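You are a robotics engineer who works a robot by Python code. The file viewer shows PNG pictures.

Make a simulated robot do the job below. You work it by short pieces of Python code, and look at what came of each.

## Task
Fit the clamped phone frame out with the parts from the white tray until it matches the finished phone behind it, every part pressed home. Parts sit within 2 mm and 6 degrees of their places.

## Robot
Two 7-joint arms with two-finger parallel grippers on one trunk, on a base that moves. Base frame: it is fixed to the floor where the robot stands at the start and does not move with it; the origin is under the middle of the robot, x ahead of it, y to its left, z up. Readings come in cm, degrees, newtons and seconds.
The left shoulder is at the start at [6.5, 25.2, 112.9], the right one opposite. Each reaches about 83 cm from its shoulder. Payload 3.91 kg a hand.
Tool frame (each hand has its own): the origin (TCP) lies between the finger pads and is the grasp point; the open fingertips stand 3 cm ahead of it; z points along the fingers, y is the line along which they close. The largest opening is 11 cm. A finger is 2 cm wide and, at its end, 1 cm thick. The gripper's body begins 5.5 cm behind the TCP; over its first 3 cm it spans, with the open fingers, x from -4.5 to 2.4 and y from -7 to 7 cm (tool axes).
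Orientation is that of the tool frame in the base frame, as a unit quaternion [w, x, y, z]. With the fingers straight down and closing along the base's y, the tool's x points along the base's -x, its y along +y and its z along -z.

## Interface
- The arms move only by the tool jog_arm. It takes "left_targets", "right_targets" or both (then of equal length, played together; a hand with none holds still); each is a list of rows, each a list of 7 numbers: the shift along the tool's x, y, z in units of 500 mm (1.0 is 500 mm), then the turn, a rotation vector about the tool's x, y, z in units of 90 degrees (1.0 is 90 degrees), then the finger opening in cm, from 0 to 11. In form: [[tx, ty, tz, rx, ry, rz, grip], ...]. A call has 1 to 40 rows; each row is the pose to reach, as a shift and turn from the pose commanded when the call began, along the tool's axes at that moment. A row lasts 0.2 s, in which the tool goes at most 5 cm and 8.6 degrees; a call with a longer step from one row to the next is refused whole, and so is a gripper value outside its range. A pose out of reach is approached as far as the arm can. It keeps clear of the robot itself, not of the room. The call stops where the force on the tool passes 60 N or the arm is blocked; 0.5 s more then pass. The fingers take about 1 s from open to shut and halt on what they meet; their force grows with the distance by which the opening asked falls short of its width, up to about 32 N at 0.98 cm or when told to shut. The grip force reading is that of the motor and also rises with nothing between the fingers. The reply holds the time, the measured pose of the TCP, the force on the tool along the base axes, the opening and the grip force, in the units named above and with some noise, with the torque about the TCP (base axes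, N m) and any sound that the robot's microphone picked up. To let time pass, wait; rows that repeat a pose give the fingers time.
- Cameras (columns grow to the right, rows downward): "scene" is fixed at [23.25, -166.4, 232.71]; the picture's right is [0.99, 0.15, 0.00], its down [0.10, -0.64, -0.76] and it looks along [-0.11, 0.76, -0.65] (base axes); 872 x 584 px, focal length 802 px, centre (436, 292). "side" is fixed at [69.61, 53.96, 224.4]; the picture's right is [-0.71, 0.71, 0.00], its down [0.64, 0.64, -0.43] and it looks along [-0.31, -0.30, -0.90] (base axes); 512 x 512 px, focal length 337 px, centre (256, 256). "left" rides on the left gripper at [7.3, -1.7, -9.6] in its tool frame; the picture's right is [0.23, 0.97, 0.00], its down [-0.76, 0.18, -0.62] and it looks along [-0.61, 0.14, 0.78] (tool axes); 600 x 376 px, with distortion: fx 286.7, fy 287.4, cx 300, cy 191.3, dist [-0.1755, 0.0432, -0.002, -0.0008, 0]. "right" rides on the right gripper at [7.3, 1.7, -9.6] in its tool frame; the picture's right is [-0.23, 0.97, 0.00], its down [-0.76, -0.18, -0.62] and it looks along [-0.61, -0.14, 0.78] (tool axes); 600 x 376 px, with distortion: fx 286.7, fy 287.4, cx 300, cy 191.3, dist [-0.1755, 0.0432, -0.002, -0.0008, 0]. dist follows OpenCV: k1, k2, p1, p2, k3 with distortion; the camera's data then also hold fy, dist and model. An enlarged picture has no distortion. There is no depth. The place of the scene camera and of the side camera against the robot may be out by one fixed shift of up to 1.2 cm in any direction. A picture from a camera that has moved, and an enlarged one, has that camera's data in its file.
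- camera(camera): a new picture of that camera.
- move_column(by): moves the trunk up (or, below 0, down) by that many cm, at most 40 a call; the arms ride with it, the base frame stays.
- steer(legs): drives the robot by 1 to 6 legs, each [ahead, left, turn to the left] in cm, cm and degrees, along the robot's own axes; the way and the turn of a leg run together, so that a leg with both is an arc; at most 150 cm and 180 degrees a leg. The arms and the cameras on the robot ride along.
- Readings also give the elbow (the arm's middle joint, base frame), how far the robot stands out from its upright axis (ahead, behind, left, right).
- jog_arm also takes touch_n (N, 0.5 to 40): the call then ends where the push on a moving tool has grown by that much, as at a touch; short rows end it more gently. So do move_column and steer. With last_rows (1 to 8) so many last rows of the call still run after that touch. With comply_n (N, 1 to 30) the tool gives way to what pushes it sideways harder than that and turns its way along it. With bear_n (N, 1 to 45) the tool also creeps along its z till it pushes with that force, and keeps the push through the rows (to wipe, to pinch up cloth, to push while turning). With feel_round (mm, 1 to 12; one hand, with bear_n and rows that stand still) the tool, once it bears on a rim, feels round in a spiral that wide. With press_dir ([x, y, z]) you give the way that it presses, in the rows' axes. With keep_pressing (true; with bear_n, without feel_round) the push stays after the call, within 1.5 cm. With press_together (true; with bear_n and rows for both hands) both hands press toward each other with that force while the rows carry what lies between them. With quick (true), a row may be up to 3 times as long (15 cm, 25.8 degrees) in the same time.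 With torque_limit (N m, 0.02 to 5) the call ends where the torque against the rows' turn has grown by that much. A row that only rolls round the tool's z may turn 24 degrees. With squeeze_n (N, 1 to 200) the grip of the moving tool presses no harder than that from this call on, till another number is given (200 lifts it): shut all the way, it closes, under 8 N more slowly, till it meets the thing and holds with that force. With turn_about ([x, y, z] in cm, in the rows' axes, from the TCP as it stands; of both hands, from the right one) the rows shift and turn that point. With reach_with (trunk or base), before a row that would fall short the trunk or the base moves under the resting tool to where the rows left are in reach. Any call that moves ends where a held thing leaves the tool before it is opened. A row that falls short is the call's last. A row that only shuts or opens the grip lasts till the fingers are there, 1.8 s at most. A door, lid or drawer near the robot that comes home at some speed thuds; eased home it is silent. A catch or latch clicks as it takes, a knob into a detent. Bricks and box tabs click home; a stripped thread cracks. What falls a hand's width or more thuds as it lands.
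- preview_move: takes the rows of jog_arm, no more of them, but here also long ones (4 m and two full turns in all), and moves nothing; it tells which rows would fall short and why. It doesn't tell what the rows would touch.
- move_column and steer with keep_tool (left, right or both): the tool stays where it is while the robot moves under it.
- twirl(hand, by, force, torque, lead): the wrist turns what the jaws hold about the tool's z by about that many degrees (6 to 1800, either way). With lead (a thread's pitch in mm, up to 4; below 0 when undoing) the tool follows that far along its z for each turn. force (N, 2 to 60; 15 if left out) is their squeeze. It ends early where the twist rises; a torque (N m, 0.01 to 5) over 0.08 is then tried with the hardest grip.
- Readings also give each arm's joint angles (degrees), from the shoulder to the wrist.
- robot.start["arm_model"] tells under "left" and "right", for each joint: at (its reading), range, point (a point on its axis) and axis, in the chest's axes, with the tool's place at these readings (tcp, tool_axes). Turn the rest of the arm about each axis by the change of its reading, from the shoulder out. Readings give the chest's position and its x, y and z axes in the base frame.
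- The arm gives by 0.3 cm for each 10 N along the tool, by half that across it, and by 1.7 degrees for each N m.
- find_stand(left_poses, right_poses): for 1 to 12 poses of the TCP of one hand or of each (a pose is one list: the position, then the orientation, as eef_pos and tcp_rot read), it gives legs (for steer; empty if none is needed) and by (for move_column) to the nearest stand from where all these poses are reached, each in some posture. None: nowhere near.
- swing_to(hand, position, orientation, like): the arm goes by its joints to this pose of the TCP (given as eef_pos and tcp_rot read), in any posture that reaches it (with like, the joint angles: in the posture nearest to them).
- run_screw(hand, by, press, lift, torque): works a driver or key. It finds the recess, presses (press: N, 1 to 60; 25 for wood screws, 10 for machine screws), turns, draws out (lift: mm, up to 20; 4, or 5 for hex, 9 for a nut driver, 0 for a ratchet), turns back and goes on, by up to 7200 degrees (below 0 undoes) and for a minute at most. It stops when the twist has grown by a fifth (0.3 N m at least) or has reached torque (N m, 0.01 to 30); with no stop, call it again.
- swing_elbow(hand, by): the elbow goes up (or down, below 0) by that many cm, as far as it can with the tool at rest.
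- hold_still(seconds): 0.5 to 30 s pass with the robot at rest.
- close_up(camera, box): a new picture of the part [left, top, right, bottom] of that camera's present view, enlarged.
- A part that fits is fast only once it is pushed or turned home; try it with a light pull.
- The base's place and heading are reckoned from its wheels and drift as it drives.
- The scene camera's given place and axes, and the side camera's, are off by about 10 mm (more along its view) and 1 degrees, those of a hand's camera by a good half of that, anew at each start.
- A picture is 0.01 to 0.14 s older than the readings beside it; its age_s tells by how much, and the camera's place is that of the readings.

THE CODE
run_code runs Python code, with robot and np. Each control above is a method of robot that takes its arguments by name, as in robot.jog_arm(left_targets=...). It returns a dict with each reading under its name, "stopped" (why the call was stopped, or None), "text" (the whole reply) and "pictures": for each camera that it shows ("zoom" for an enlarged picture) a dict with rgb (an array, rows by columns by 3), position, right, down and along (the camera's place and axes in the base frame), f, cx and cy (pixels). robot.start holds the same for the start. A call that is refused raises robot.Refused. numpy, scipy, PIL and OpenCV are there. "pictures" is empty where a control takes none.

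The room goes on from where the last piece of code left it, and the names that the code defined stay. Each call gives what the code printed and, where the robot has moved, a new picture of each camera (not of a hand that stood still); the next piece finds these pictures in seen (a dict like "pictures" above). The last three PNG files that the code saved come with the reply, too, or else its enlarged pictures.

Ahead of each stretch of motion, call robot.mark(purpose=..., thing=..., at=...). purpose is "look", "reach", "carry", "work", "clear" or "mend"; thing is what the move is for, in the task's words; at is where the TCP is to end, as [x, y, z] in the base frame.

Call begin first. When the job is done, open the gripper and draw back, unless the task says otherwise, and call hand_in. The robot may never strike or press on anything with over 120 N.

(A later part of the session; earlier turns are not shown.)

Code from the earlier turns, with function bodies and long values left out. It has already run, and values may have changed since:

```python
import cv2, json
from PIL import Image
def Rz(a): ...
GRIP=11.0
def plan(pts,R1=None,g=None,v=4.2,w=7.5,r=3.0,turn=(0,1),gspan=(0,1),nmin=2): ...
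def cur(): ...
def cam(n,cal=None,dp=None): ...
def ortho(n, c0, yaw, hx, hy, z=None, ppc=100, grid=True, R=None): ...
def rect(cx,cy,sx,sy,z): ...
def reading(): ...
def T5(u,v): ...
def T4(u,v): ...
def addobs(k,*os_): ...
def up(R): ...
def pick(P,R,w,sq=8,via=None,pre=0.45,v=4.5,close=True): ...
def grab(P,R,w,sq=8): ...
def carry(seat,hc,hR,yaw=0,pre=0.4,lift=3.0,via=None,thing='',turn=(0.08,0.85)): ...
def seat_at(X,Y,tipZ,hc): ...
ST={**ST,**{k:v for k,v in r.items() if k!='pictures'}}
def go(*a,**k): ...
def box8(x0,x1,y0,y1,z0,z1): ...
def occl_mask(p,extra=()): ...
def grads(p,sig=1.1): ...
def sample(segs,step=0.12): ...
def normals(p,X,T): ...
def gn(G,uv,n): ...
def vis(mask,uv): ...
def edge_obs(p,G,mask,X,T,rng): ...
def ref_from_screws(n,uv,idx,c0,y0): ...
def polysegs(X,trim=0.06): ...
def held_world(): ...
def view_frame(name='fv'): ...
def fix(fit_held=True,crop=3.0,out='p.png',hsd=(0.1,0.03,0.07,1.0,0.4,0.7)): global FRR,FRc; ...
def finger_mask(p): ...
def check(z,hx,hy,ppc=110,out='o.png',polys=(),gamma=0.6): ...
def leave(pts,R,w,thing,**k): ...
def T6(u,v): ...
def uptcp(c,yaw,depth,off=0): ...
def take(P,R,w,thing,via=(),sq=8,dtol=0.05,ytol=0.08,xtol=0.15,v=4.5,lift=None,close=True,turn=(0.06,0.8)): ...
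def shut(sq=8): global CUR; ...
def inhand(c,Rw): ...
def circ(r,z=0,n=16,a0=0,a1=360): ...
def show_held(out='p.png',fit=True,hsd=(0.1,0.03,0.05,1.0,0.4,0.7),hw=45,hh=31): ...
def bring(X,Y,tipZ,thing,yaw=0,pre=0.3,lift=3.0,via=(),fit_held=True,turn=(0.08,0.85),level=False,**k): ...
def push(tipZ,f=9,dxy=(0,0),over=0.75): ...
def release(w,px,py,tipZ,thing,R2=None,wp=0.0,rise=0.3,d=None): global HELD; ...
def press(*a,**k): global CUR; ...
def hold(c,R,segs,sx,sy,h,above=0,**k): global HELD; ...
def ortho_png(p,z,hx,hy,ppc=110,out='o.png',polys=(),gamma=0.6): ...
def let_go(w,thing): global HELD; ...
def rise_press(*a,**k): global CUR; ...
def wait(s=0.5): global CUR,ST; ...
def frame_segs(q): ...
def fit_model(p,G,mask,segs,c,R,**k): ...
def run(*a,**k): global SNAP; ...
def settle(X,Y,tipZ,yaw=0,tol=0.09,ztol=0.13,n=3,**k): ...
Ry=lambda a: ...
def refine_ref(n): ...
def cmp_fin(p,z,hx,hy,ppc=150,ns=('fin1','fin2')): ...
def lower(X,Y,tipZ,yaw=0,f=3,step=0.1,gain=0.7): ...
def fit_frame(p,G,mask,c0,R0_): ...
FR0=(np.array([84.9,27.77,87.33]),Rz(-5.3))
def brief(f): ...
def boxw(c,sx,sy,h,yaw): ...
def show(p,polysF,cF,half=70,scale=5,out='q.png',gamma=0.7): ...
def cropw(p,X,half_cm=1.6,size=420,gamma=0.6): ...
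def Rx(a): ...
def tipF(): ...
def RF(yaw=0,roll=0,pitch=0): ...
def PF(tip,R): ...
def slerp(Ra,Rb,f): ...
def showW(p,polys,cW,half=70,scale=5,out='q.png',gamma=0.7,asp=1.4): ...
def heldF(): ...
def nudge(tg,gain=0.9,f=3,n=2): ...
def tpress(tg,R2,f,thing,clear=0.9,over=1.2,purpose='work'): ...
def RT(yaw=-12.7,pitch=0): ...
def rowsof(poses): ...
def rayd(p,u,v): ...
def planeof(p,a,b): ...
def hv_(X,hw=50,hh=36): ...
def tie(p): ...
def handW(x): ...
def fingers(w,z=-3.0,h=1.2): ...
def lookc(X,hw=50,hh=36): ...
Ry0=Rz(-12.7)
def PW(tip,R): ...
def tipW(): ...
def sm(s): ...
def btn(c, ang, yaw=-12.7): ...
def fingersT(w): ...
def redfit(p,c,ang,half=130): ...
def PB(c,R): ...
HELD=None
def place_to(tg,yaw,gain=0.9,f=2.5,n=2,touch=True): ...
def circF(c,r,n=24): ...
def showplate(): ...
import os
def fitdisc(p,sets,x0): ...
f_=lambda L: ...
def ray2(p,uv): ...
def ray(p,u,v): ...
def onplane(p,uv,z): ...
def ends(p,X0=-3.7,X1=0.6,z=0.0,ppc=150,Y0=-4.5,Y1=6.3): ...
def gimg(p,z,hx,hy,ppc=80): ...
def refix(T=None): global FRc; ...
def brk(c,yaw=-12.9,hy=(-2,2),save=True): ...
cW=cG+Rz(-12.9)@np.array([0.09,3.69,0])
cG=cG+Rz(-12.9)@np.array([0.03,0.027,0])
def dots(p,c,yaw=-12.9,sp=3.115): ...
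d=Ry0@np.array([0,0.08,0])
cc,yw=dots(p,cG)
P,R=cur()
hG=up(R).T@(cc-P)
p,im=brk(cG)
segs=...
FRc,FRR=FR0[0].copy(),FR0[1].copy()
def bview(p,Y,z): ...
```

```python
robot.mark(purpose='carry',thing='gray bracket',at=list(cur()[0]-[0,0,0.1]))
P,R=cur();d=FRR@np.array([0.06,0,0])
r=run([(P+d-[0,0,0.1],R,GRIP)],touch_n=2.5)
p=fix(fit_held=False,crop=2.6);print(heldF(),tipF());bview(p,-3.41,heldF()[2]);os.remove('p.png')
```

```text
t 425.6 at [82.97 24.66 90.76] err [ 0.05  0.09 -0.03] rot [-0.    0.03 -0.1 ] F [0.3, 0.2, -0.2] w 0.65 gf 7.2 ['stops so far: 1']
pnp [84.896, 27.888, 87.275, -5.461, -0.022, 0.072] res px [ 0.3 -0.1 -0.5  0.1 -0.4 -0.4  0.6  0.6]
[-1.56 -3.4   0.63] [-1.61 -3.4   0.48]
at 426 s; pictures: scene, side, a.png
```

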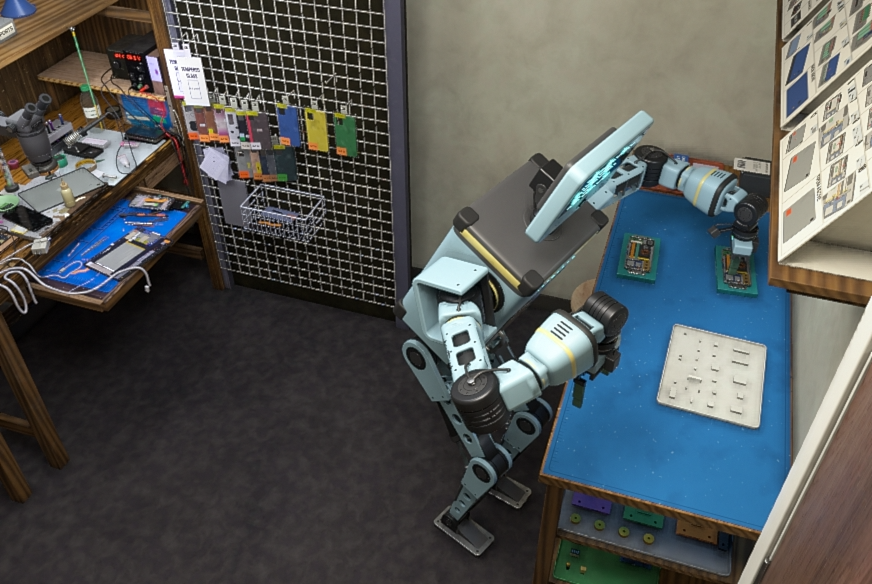

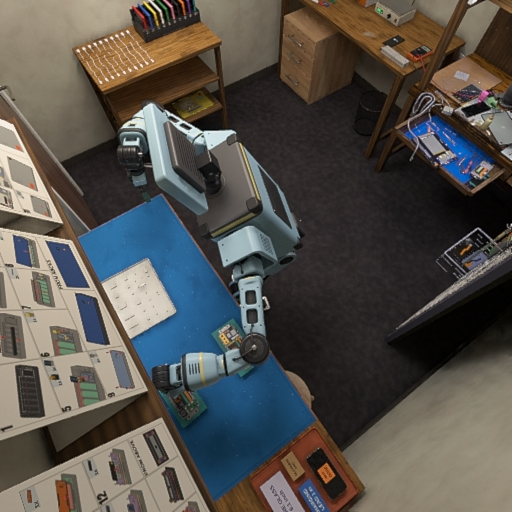

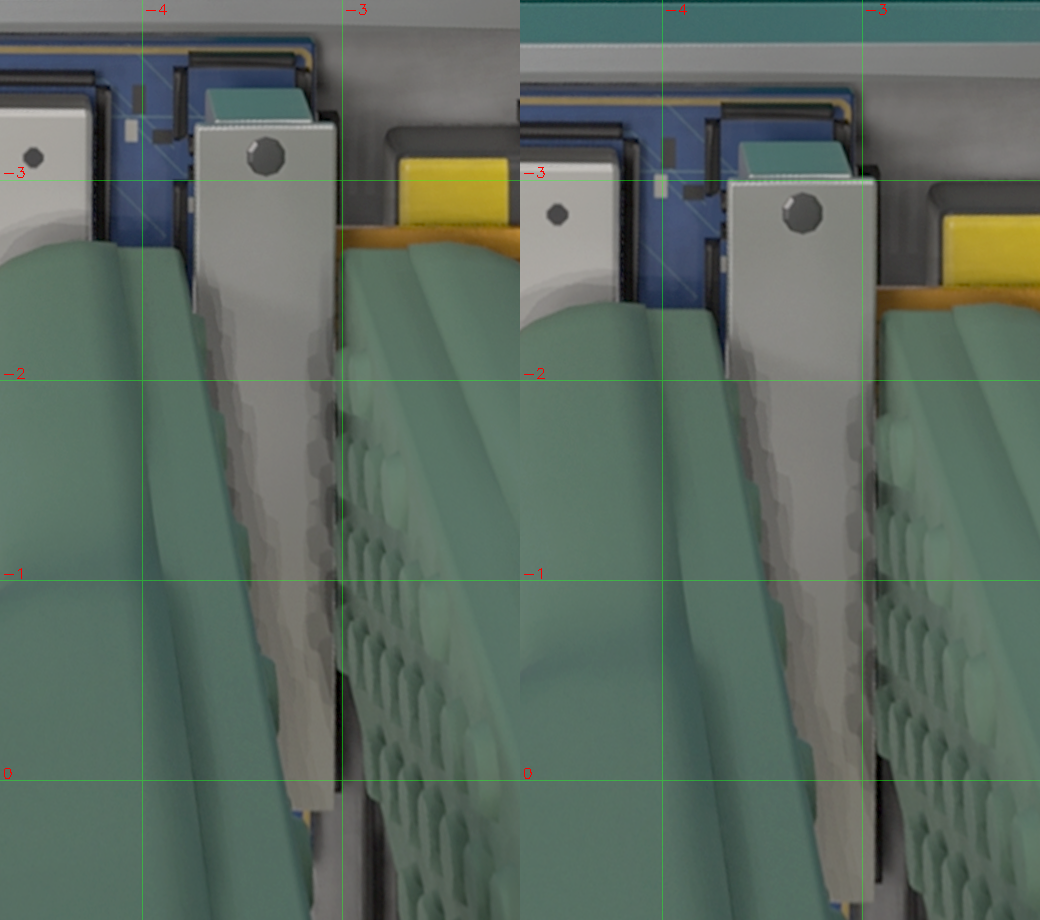

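```python
let_go(1.3,'gray bracket')
p=fix(crop=2.6);print(tipF())
im=cmp_fin(p,0.43,(-3.9,0.7),(-4.7,-2.1),ppc=170);Image.fromarray((255*(im/255.)**0.7).astype(np.uint8)).save('a.png');os.remove('p.png')
```

```text
t 426.4 at [82.92 24.7  90.75] err [-0.05  0.04 -0.  ] rot [0.01 0.02 0.56] F [0.5, 0.4, -0.7] w 1.24 gf 0.1 ['stops so far: 1']
pnp [84.88, 27.899, 87.287, -5.672, -0.012, 0.076] res px [ 0.2 -0.3 -0.3  0.3 -0.6 -0.2  0.8  0.4]
[-1.61 -3.39  0.46]
at 426 s; pictures: scene, left, side, a.png
```

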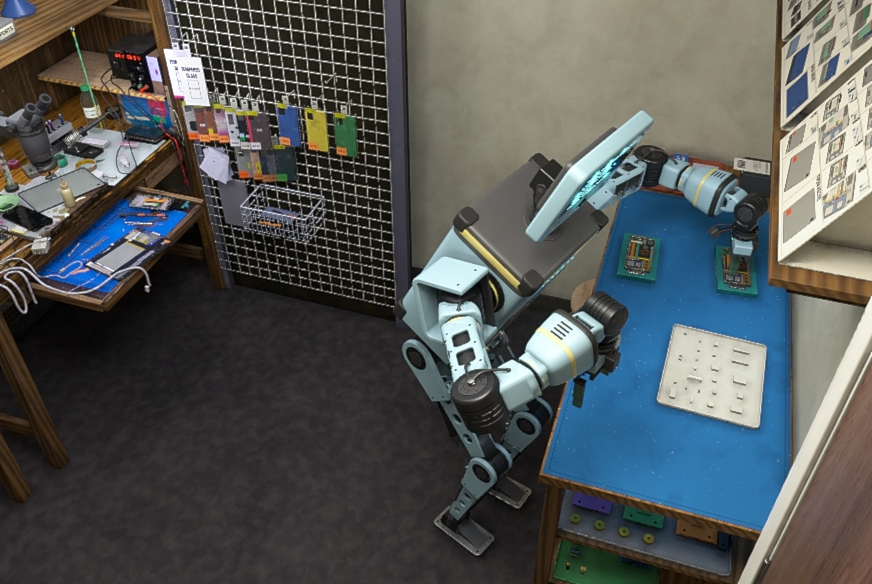

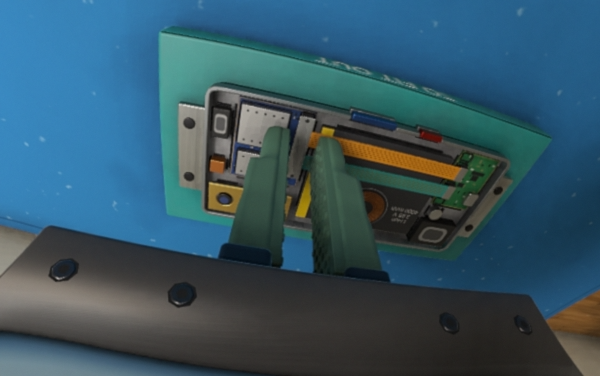

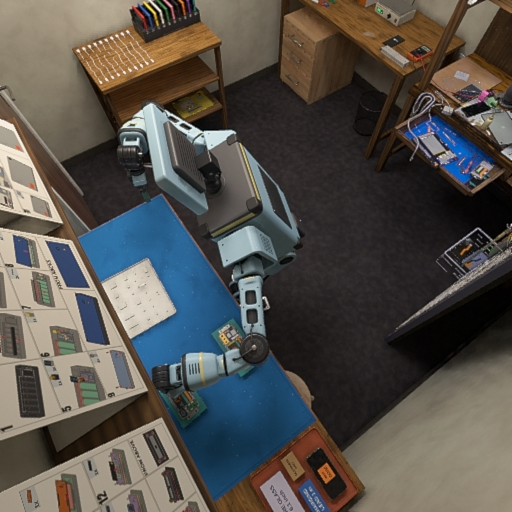

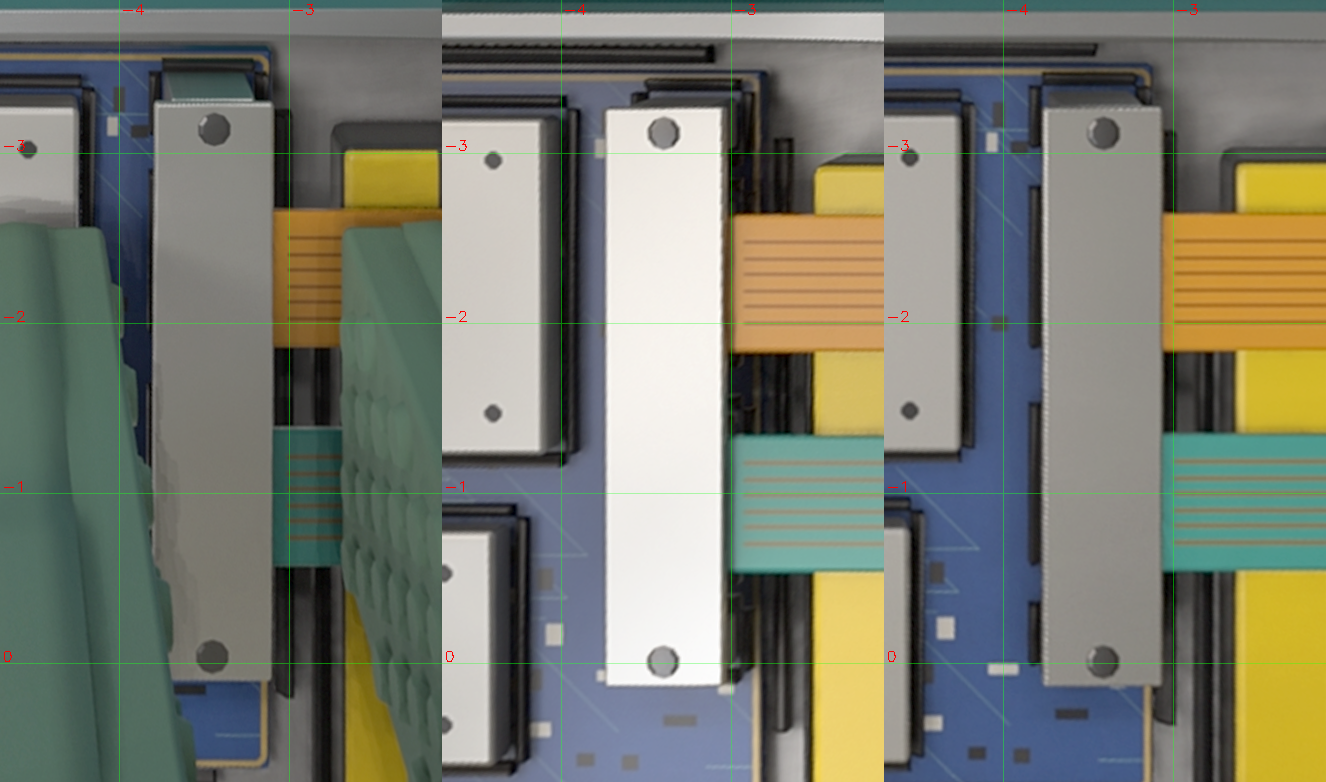

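```python
ok=rise_press(-1.6,-3.42,0.45,'gray bracket',f=10,clear=0.85)
print(ok,ST['left_wrist_force'])
```

```text
t 429.1 at [83.   24.54 90.89] err [ 0.05 -0.11  1.09] rot [0.04 0.09 0.28] F [-2.2, 0.6, 3.1] w 0.03 gf 24.6 ['heard: snap', 'stops so far: 1', 'stopped in row 10 (left hand): the force on the tool changed']
  tip at [-1.54 -3.52  0.6 ] SNAP
True [-2.2, 0.6, 3.1]
at 429 s; pictures: scene, left, side
```

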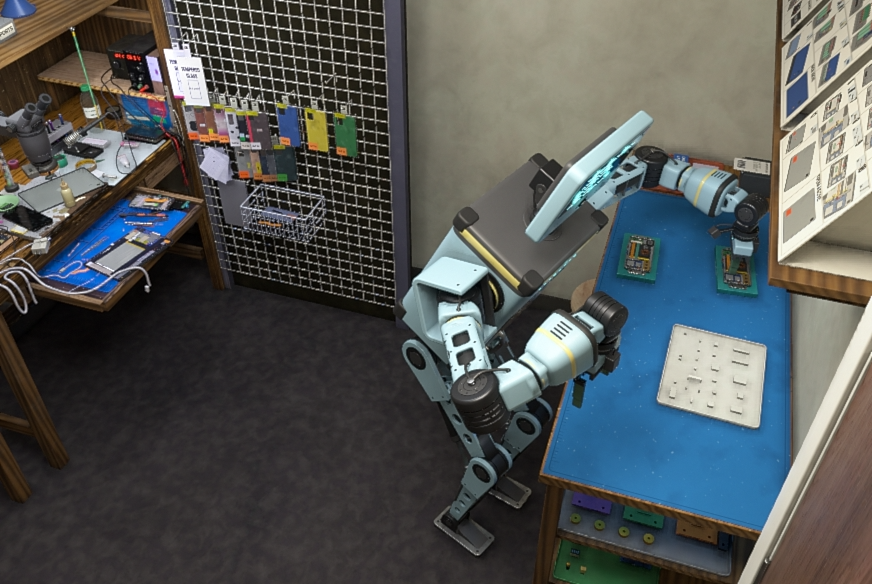

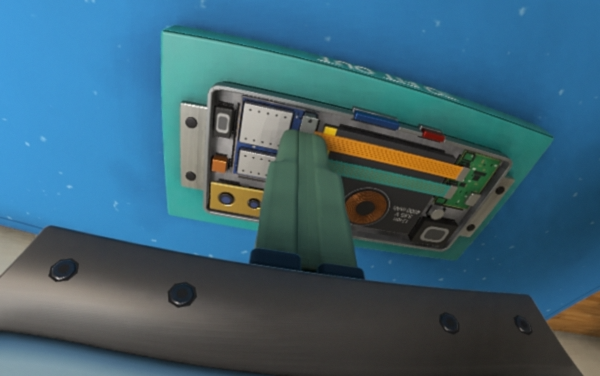

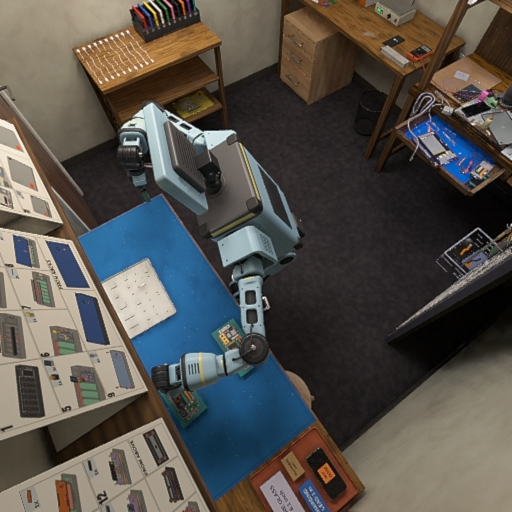

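```python
P,R=cur()
cW=cW+Ry0@np.array([-0.05,-0.08,0])
Pg,Rg=uptcp(cW,-13.0,0.16,0)
robot.mark(purpose='reach',thing='cream bracket',at=list(Pg))
poses=plan([P+[0,0,3.2],Pg+[2,7,6.0],Pg+[0,0,3.0],Pg+[0,0,0.7]],Rg,1.7,v=4.5,turn=(0.06,0.85),gspan=(0.08,1),r=2.0)
r=run(poses,squeeze_n=200)
p,im=brk(cW);cc,yw=dots(p,cW)
```

```text
t 432.3 at [ 68.62 -18.06  90.22] err [0.09 0.08 0.01] rot [-0.11 -0.3  -0.01] F [-0.6, 0.2, 0.1] w 1.7 gf 0.0 ['stops so far: 1']
tip [0.08 0.09 0.49]
in hand [-0.1  -0.07 -3.53] depth -0.47 yaw -13.02
at 432 s; pictures: scene, left, side, a.png
```

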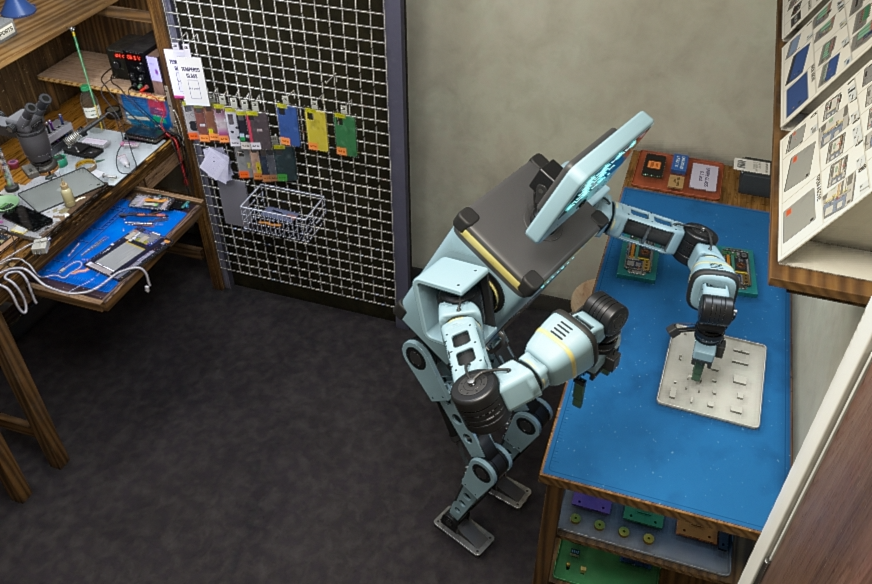

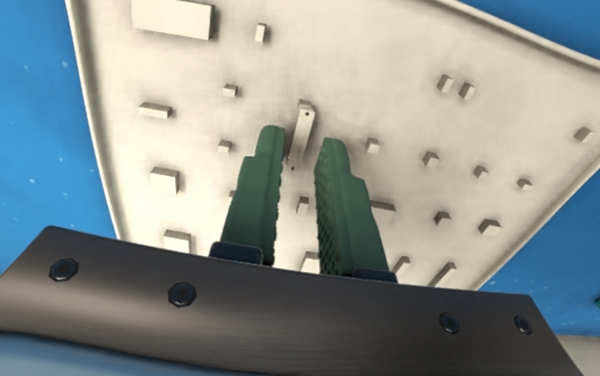

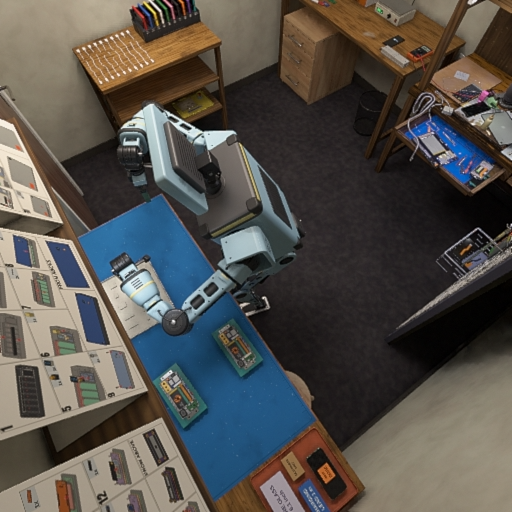

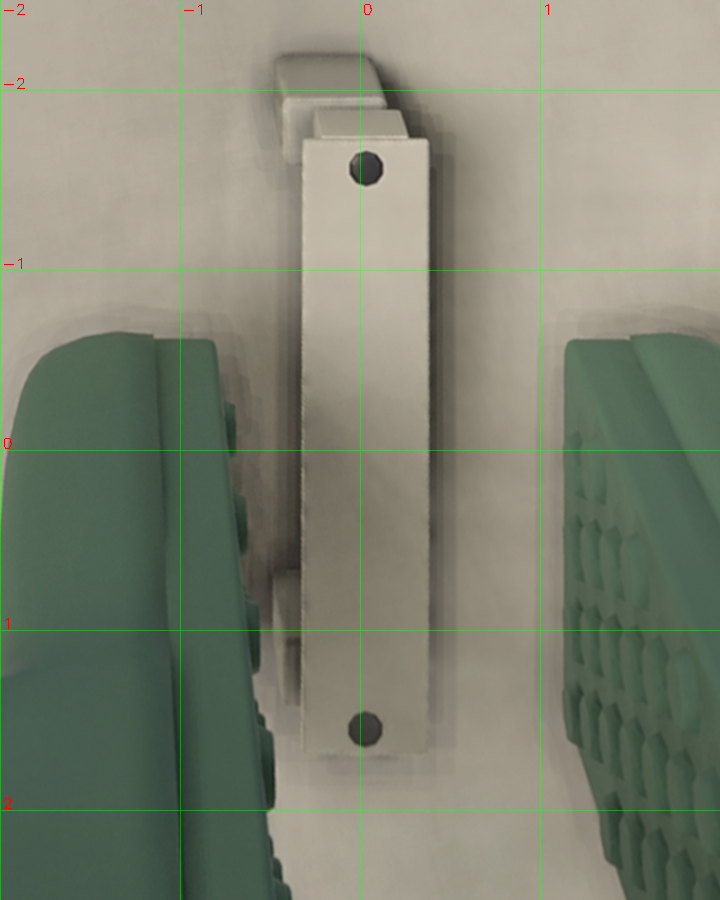

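```python
P,R=cur();d=Ry0@np.array([-0.06,-0.04,0])
r=run([(P+d-[0,0,dz],R,1.7) for dz in(0.3,0.55,0.68)])
p,im=brk(cW);cc,yw=dots(p,cW);P,R=cur();hW=up(R).T@(cc-P)
if abs(hW[1])<0.065 and 0.17<cc[2]-tipW()[2]<0.3:
    shut(5);p,im=brk(cW)
```

```text
t 433.3 at [ 68.43 -18.1   89.6 ] err [-0.12 -0.02  0.06] rot [-0.1   0.02  0.04] F [0.4, -0.5, -0.2] w 1.7 gf 0.0 ['stops so far: 1']
tip [-0.09 -0.   -0.13]
in hand [ 0.06  0.01 -2.93] depth 0.13 yaw -13.02
at 433 s; pictures: scene, left, side, a.png
```

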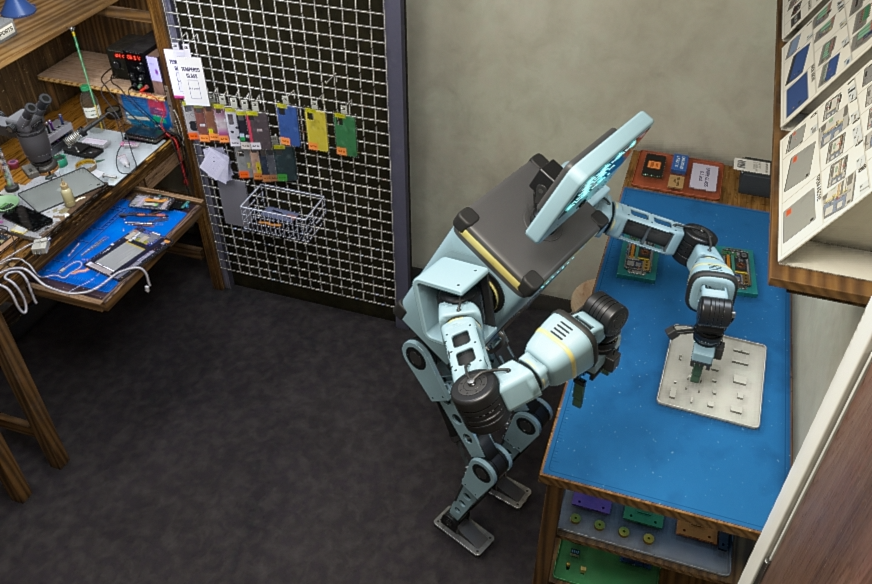

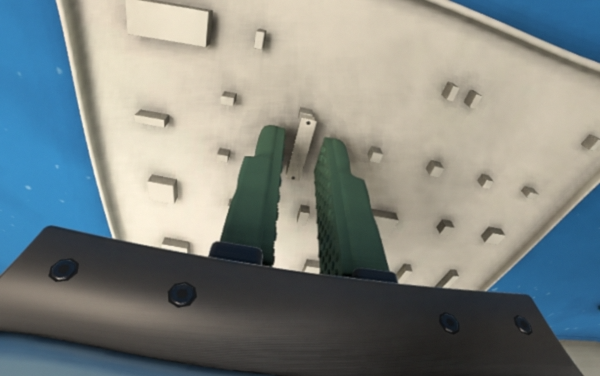

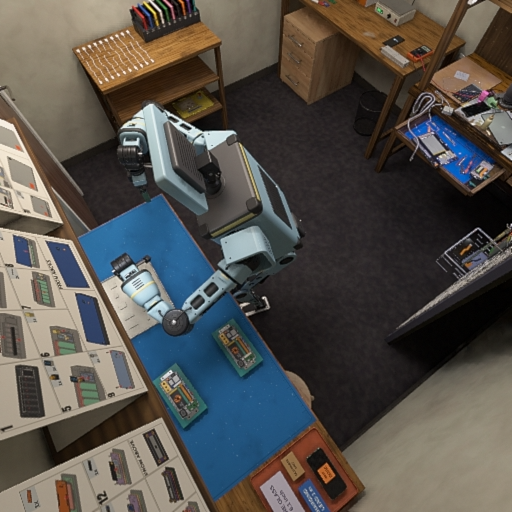

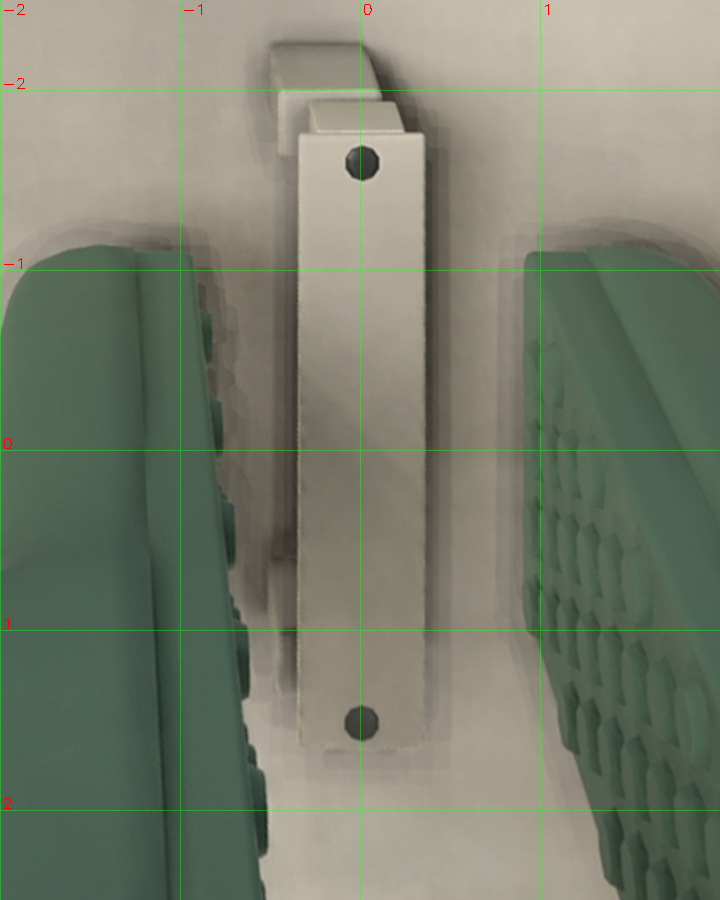

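```python
P,R=cur()
r=run([(P-[0,0,0.09],R,1.7)])
p,im=brk(cW);cc,yw=dots(p,cW);P,R=cur();hW=up(R).T@(cc-P)
if abs(hW[1])<0.08 and 0.16<cc[2]-tipW()[2]<0.32:
    shut(5);p,im=brk(cW)
```

```text
t 433.8 at [ 68.43 -18.07  89.45] err [ 0.    0.04 -0.05] rot [ 0.03 -0.02 -0.07] F [0.7, 0.4, 0.7] w 1.7 gf 0.1 ['stops so far: 1']
tip [-0.1   0.04 -0.28]
in hand [ 0.08  0.02 -2.84] depth 0.22 yaw -13.02
t 435.6 at [ 68.51 -18.06  89.49] err [0.09 0.01 0.03] rot [-0.03 -0.03  0.06] F [0.1, 0.5, 0.4] w 0.65 gf 6.8 ['stops so far: 1']
tip [-0.06  0.05 -0.26]
at 436 s; pictures: scene, left, side, a.png
```

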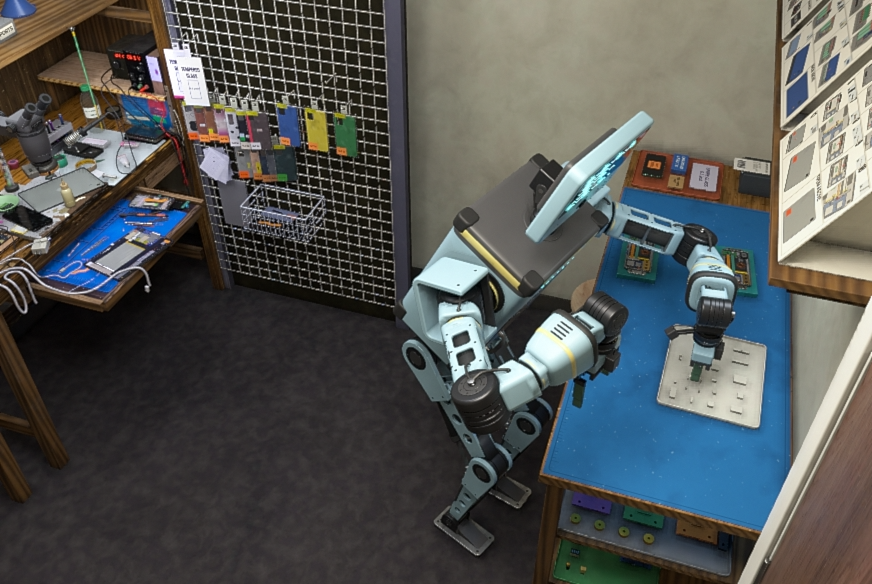

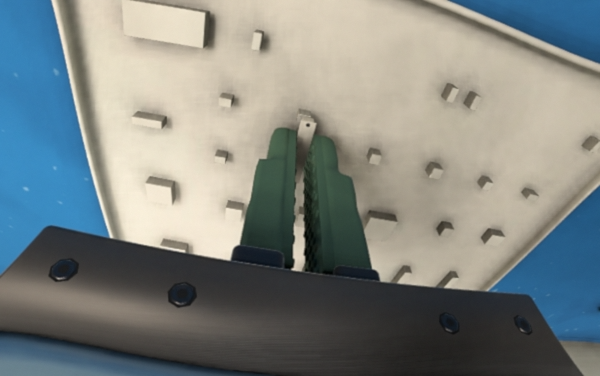

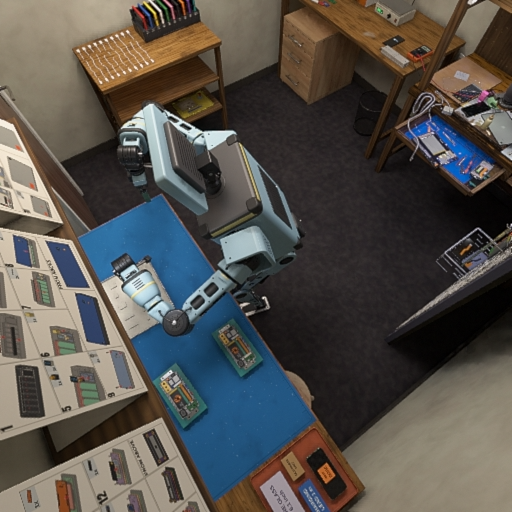

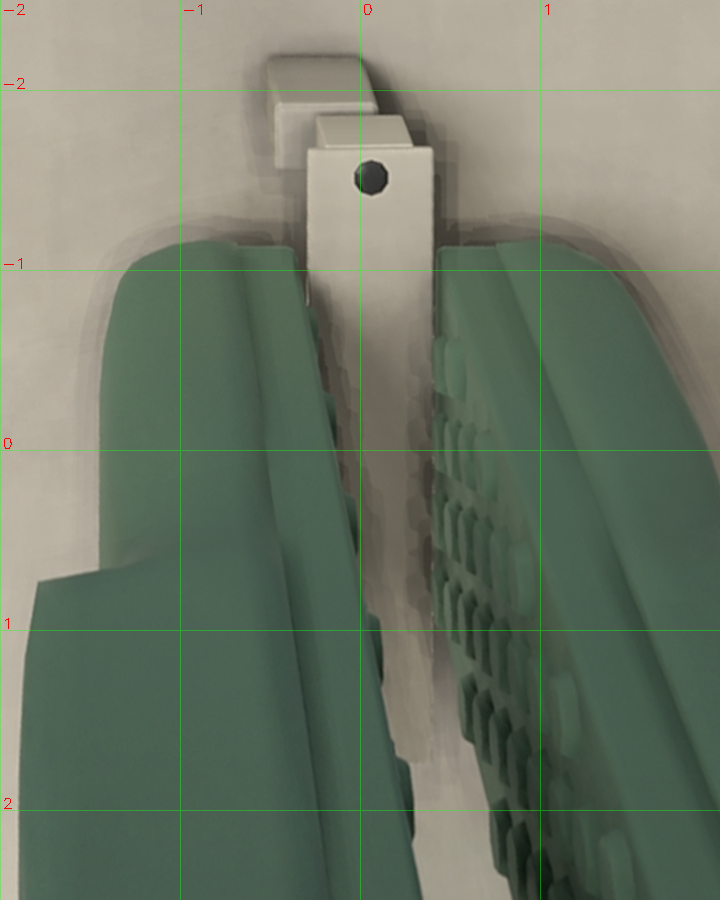

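```python
hW[1]=0
hold(hW,np.eye(3),segs,3.4,0.68,0.52,0,sd=(0.05,0.03,0.03,0.3,0.3,0.3))
FRc,FRR=FR0[0].copy(),FR0[1].copy()
bring(-1.56,5.42,0.45,'cream bracket',yaw=0,pre=0.35,crop=2.6,fit_held=False)
print(heldF(),tipF())
bview(cam('fv'),5.42,heldF()[2])
```

```text
t 439.3 at [83.85 33.24 91.21] err [ 0.08 -0.08  0.08] rot [0.24 0.21 0.  ] F [-0.8, -0.9, -0.1] w 0.65 gf 7.0 ['stops so far: 1']
pnp [84.885, 27.821, 87.364, -5.252, 0.02, 0.057] res px [ 0.6  0.3 -0.8 -0.3  0.1 -0.2]
part-seat (frame axes) [ 0.1  -0.11  0.39] yaw -0.05 tip Z 0.84
[-1.46  5.31  1.  ] [-1.54  5.31  0.84]
at 439 s; pictures: scene, left, side, p.png, a.png
```

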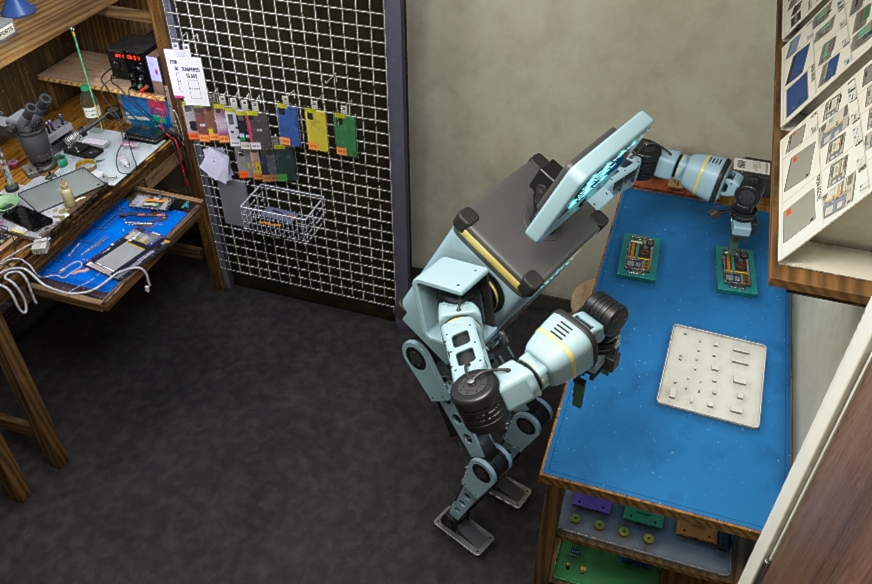

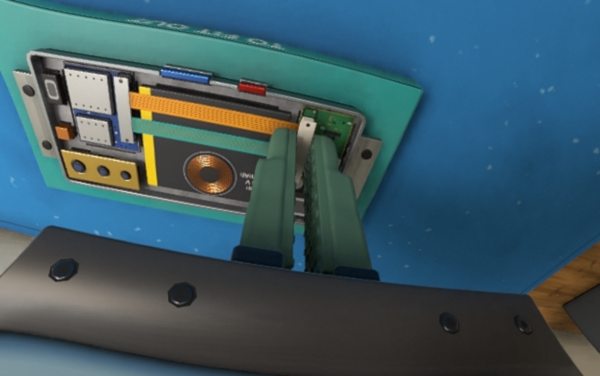

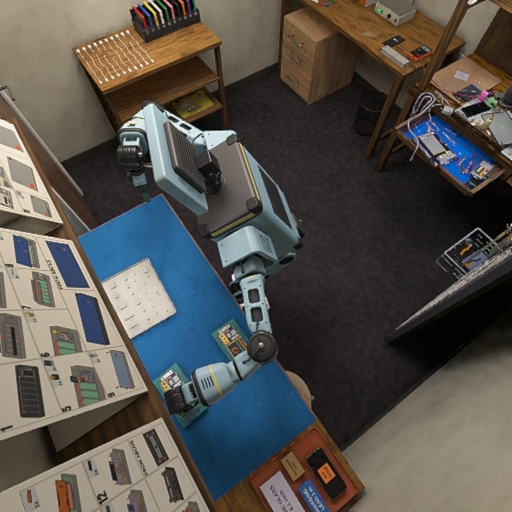

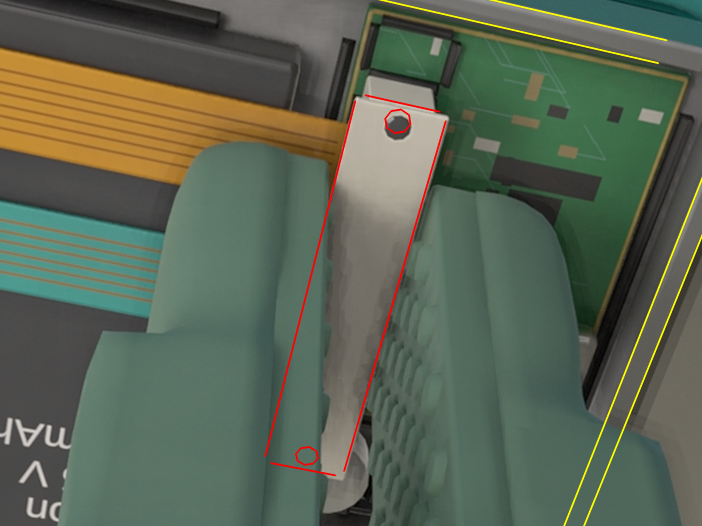

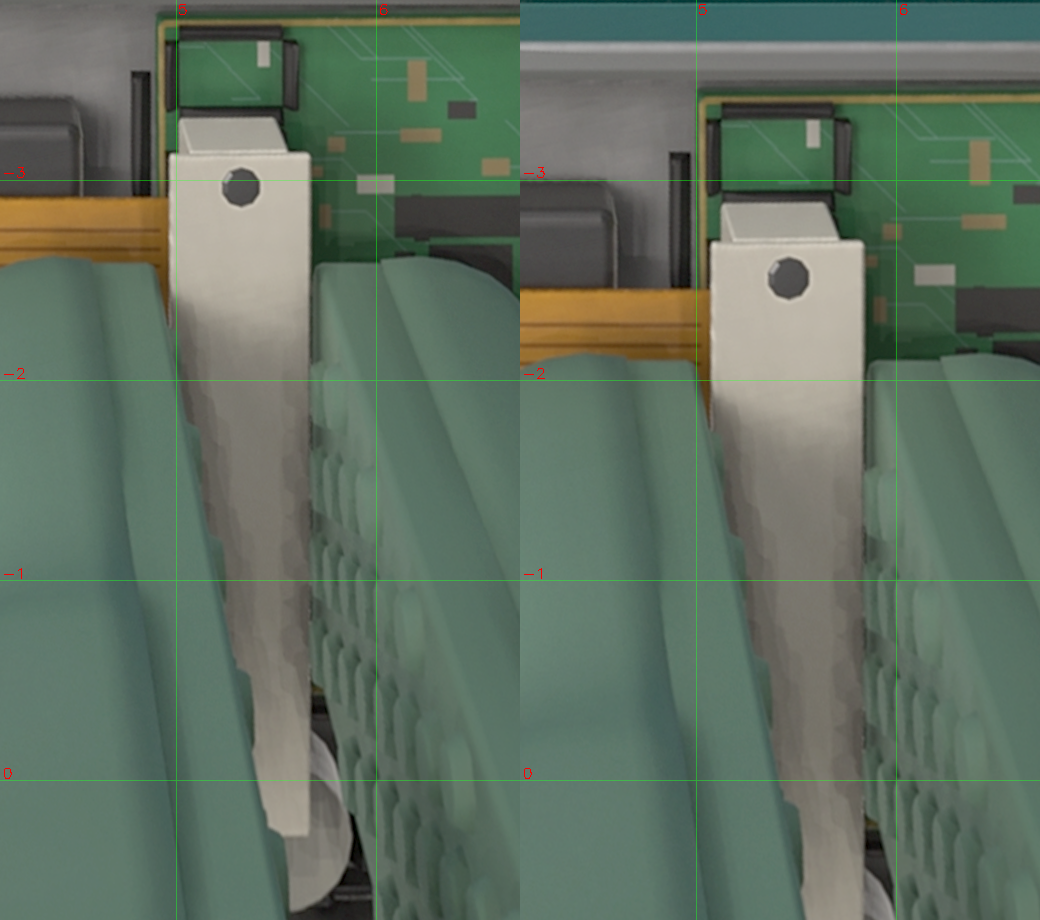

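```python
HELD['c']=HELD['c']+[0.04,0,0]
robot.mark(purpose='carry',thing='cream bracket',at=list(cur()[0]-[0,0,0.35]))
r=place_to([-1.56,5.41,0.68],0,gain=0.75,n=2)
p=fix(fit_held=False,crop=2.6);print(heldF(),tipF());bview(p,5.42,heldF()[2]);os.remove('p.png')
```

```text
t 440.1 at [83.67 33.14 90.79] err [-0.08 -0.18 -0.1 ] rot [-0.01 -0.01 -0.08] F [0.0, 0.8, -0.1] w 0.65 gf 6.9 ['stops so far: 1']
pnp [84.833, 27.715, 87.307, -5.254, 0.045, 0.048] res px [ 0.5  0.3 -0.7 -0.2  0.2 -0.1]
[-1.55  5.31  0.63] [-1.66  5.31  0.47]
at 440 s; pictures: scene, left, side, a.png
```

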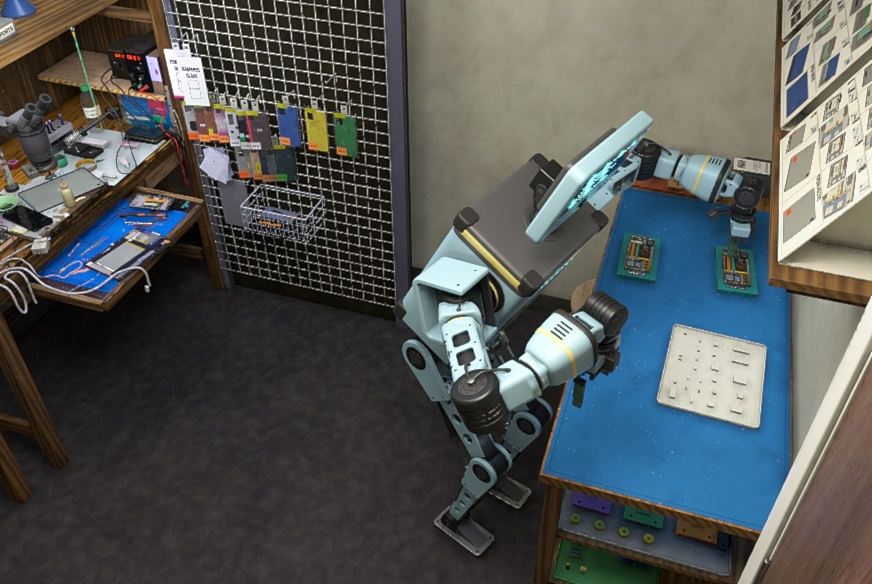

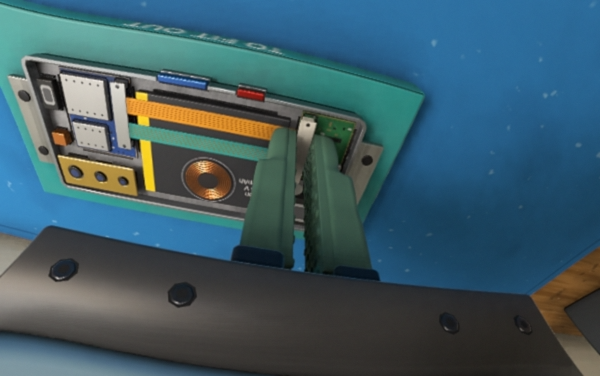

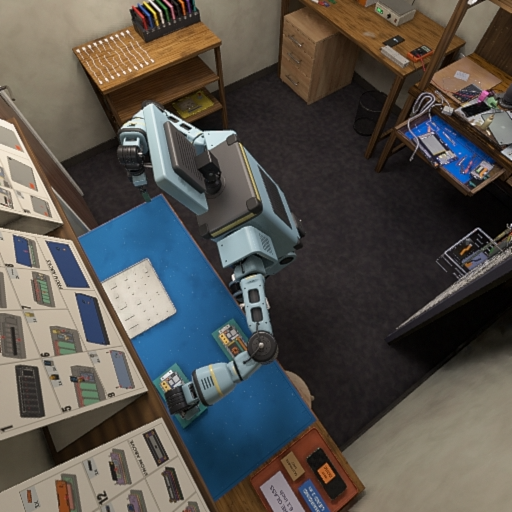

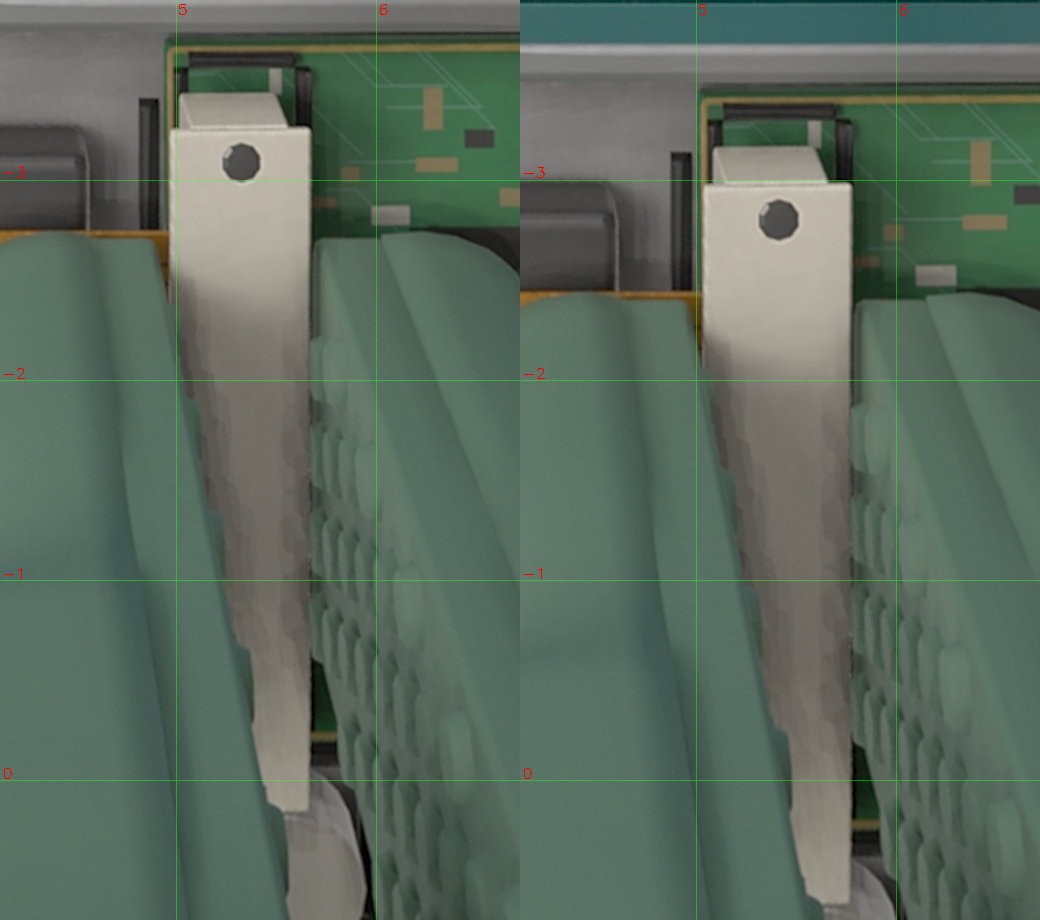

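```python
P,R=cur();d=FRR@np.array([0.0,0.09,0])
r=run([(P+d,R,GRIP)],touch_n=2.5)
p=fix(fit_held=False,crop=2.6);print(heldF(),tipF());bview(p,5.42,heldF()[2]);os.remove('p.png')
```

```text
t 440.6 at [83.72 33.31 90.81] err [0.04 0.08 0.03] rot [-0.02 -0.03  0.  ] F [-0.8, 0.2, 0.2] w 0.65 gf 7.2 ['stops so far: 1']
frame(2 screws, d [-0.01  0.01]) shift [-0.01 -0.01  0.03  0.05  0.01 -0.04] sd [0.003, 0.005, 0.006, 0.036] n 571/800 med 1.0px
[-1.55  5.41  0.61] [-1.67  5.41  0.45]
at 441 s; pictures: scene, side, a.png
```

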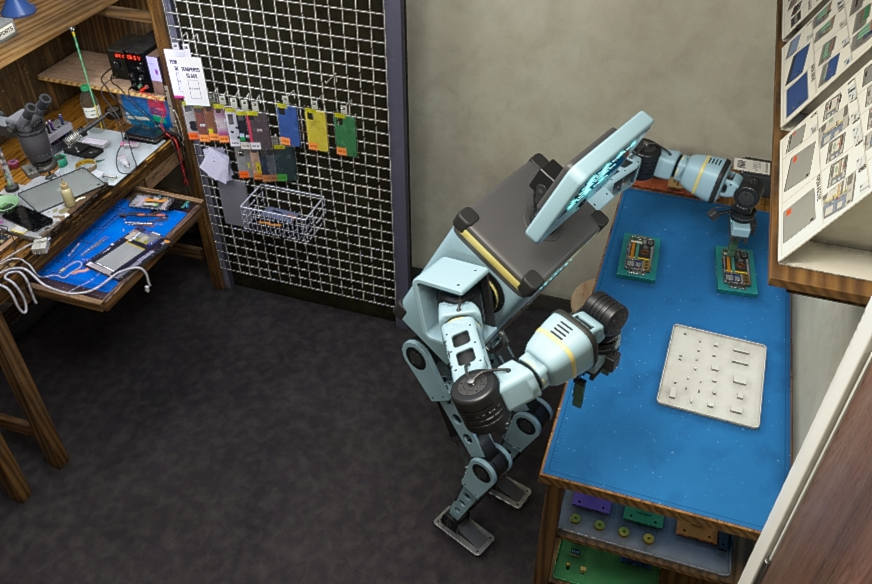

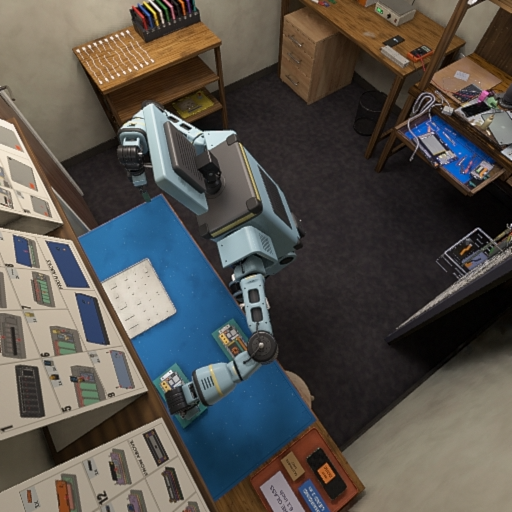

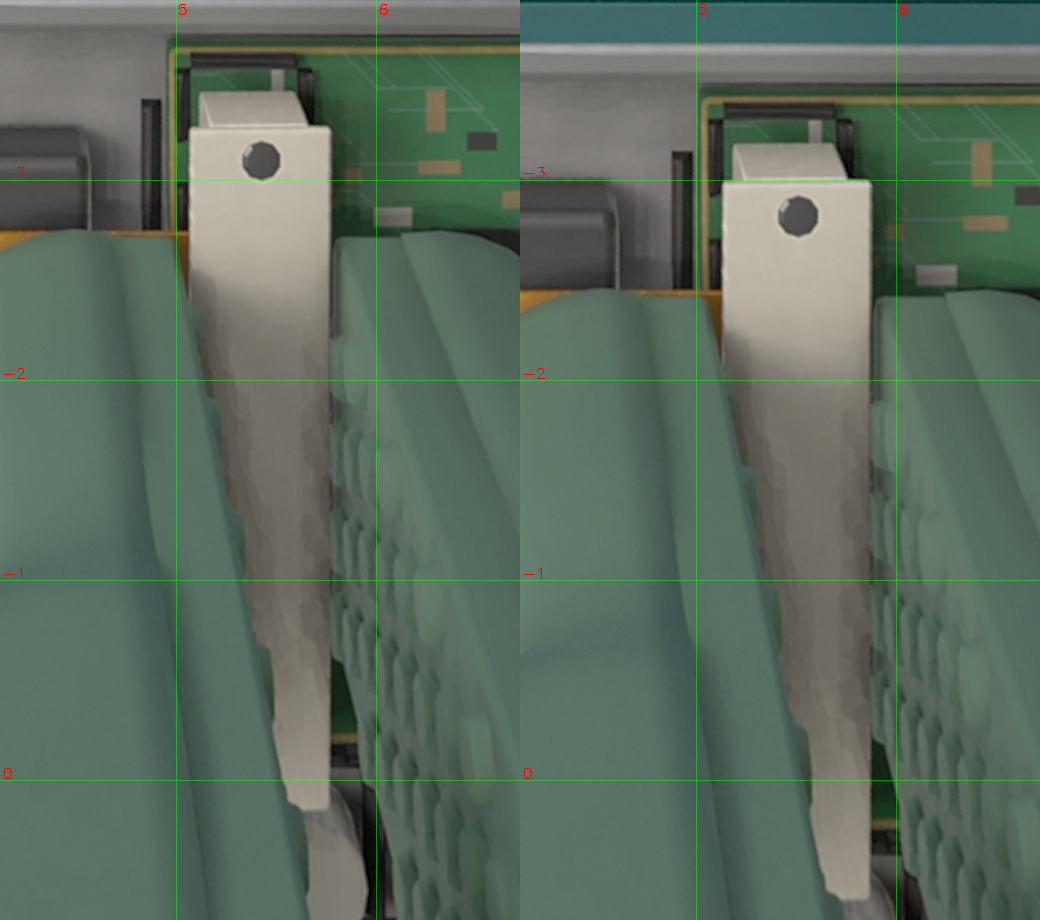

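```python
let_go(1.3,'cream bracket')
p=fix(crop=2.6);print(tipF())
im=cmp_fin(p,0.43,(-3.9,0.7),(4.1,6.7),ppc=170);Image.fromarray((255*(im/255.)**0.7).astype(np.uint8)).save('a.png');os.remove('p.png')
```

```text
t 441.2 at [83.71 33.32 90.8 ] err [-0.01  0.01 -0.01] rot [0. 0. 0.] F [0.0, 0.0, -0.1] w 1.27 gf 0.0 ['stops so far: 1']
frame(2 screws, d [-0.01  0.  ]) shift [-0.01  0.    0.03  0.04 -0.04 -0.  ] sd [0.003, 0.005, 0.006, 0.036] n 555/800 med 1.0px
[-1.68  5.42  0.45]
at 441 s; pictures: scene, left, side, a.png
```

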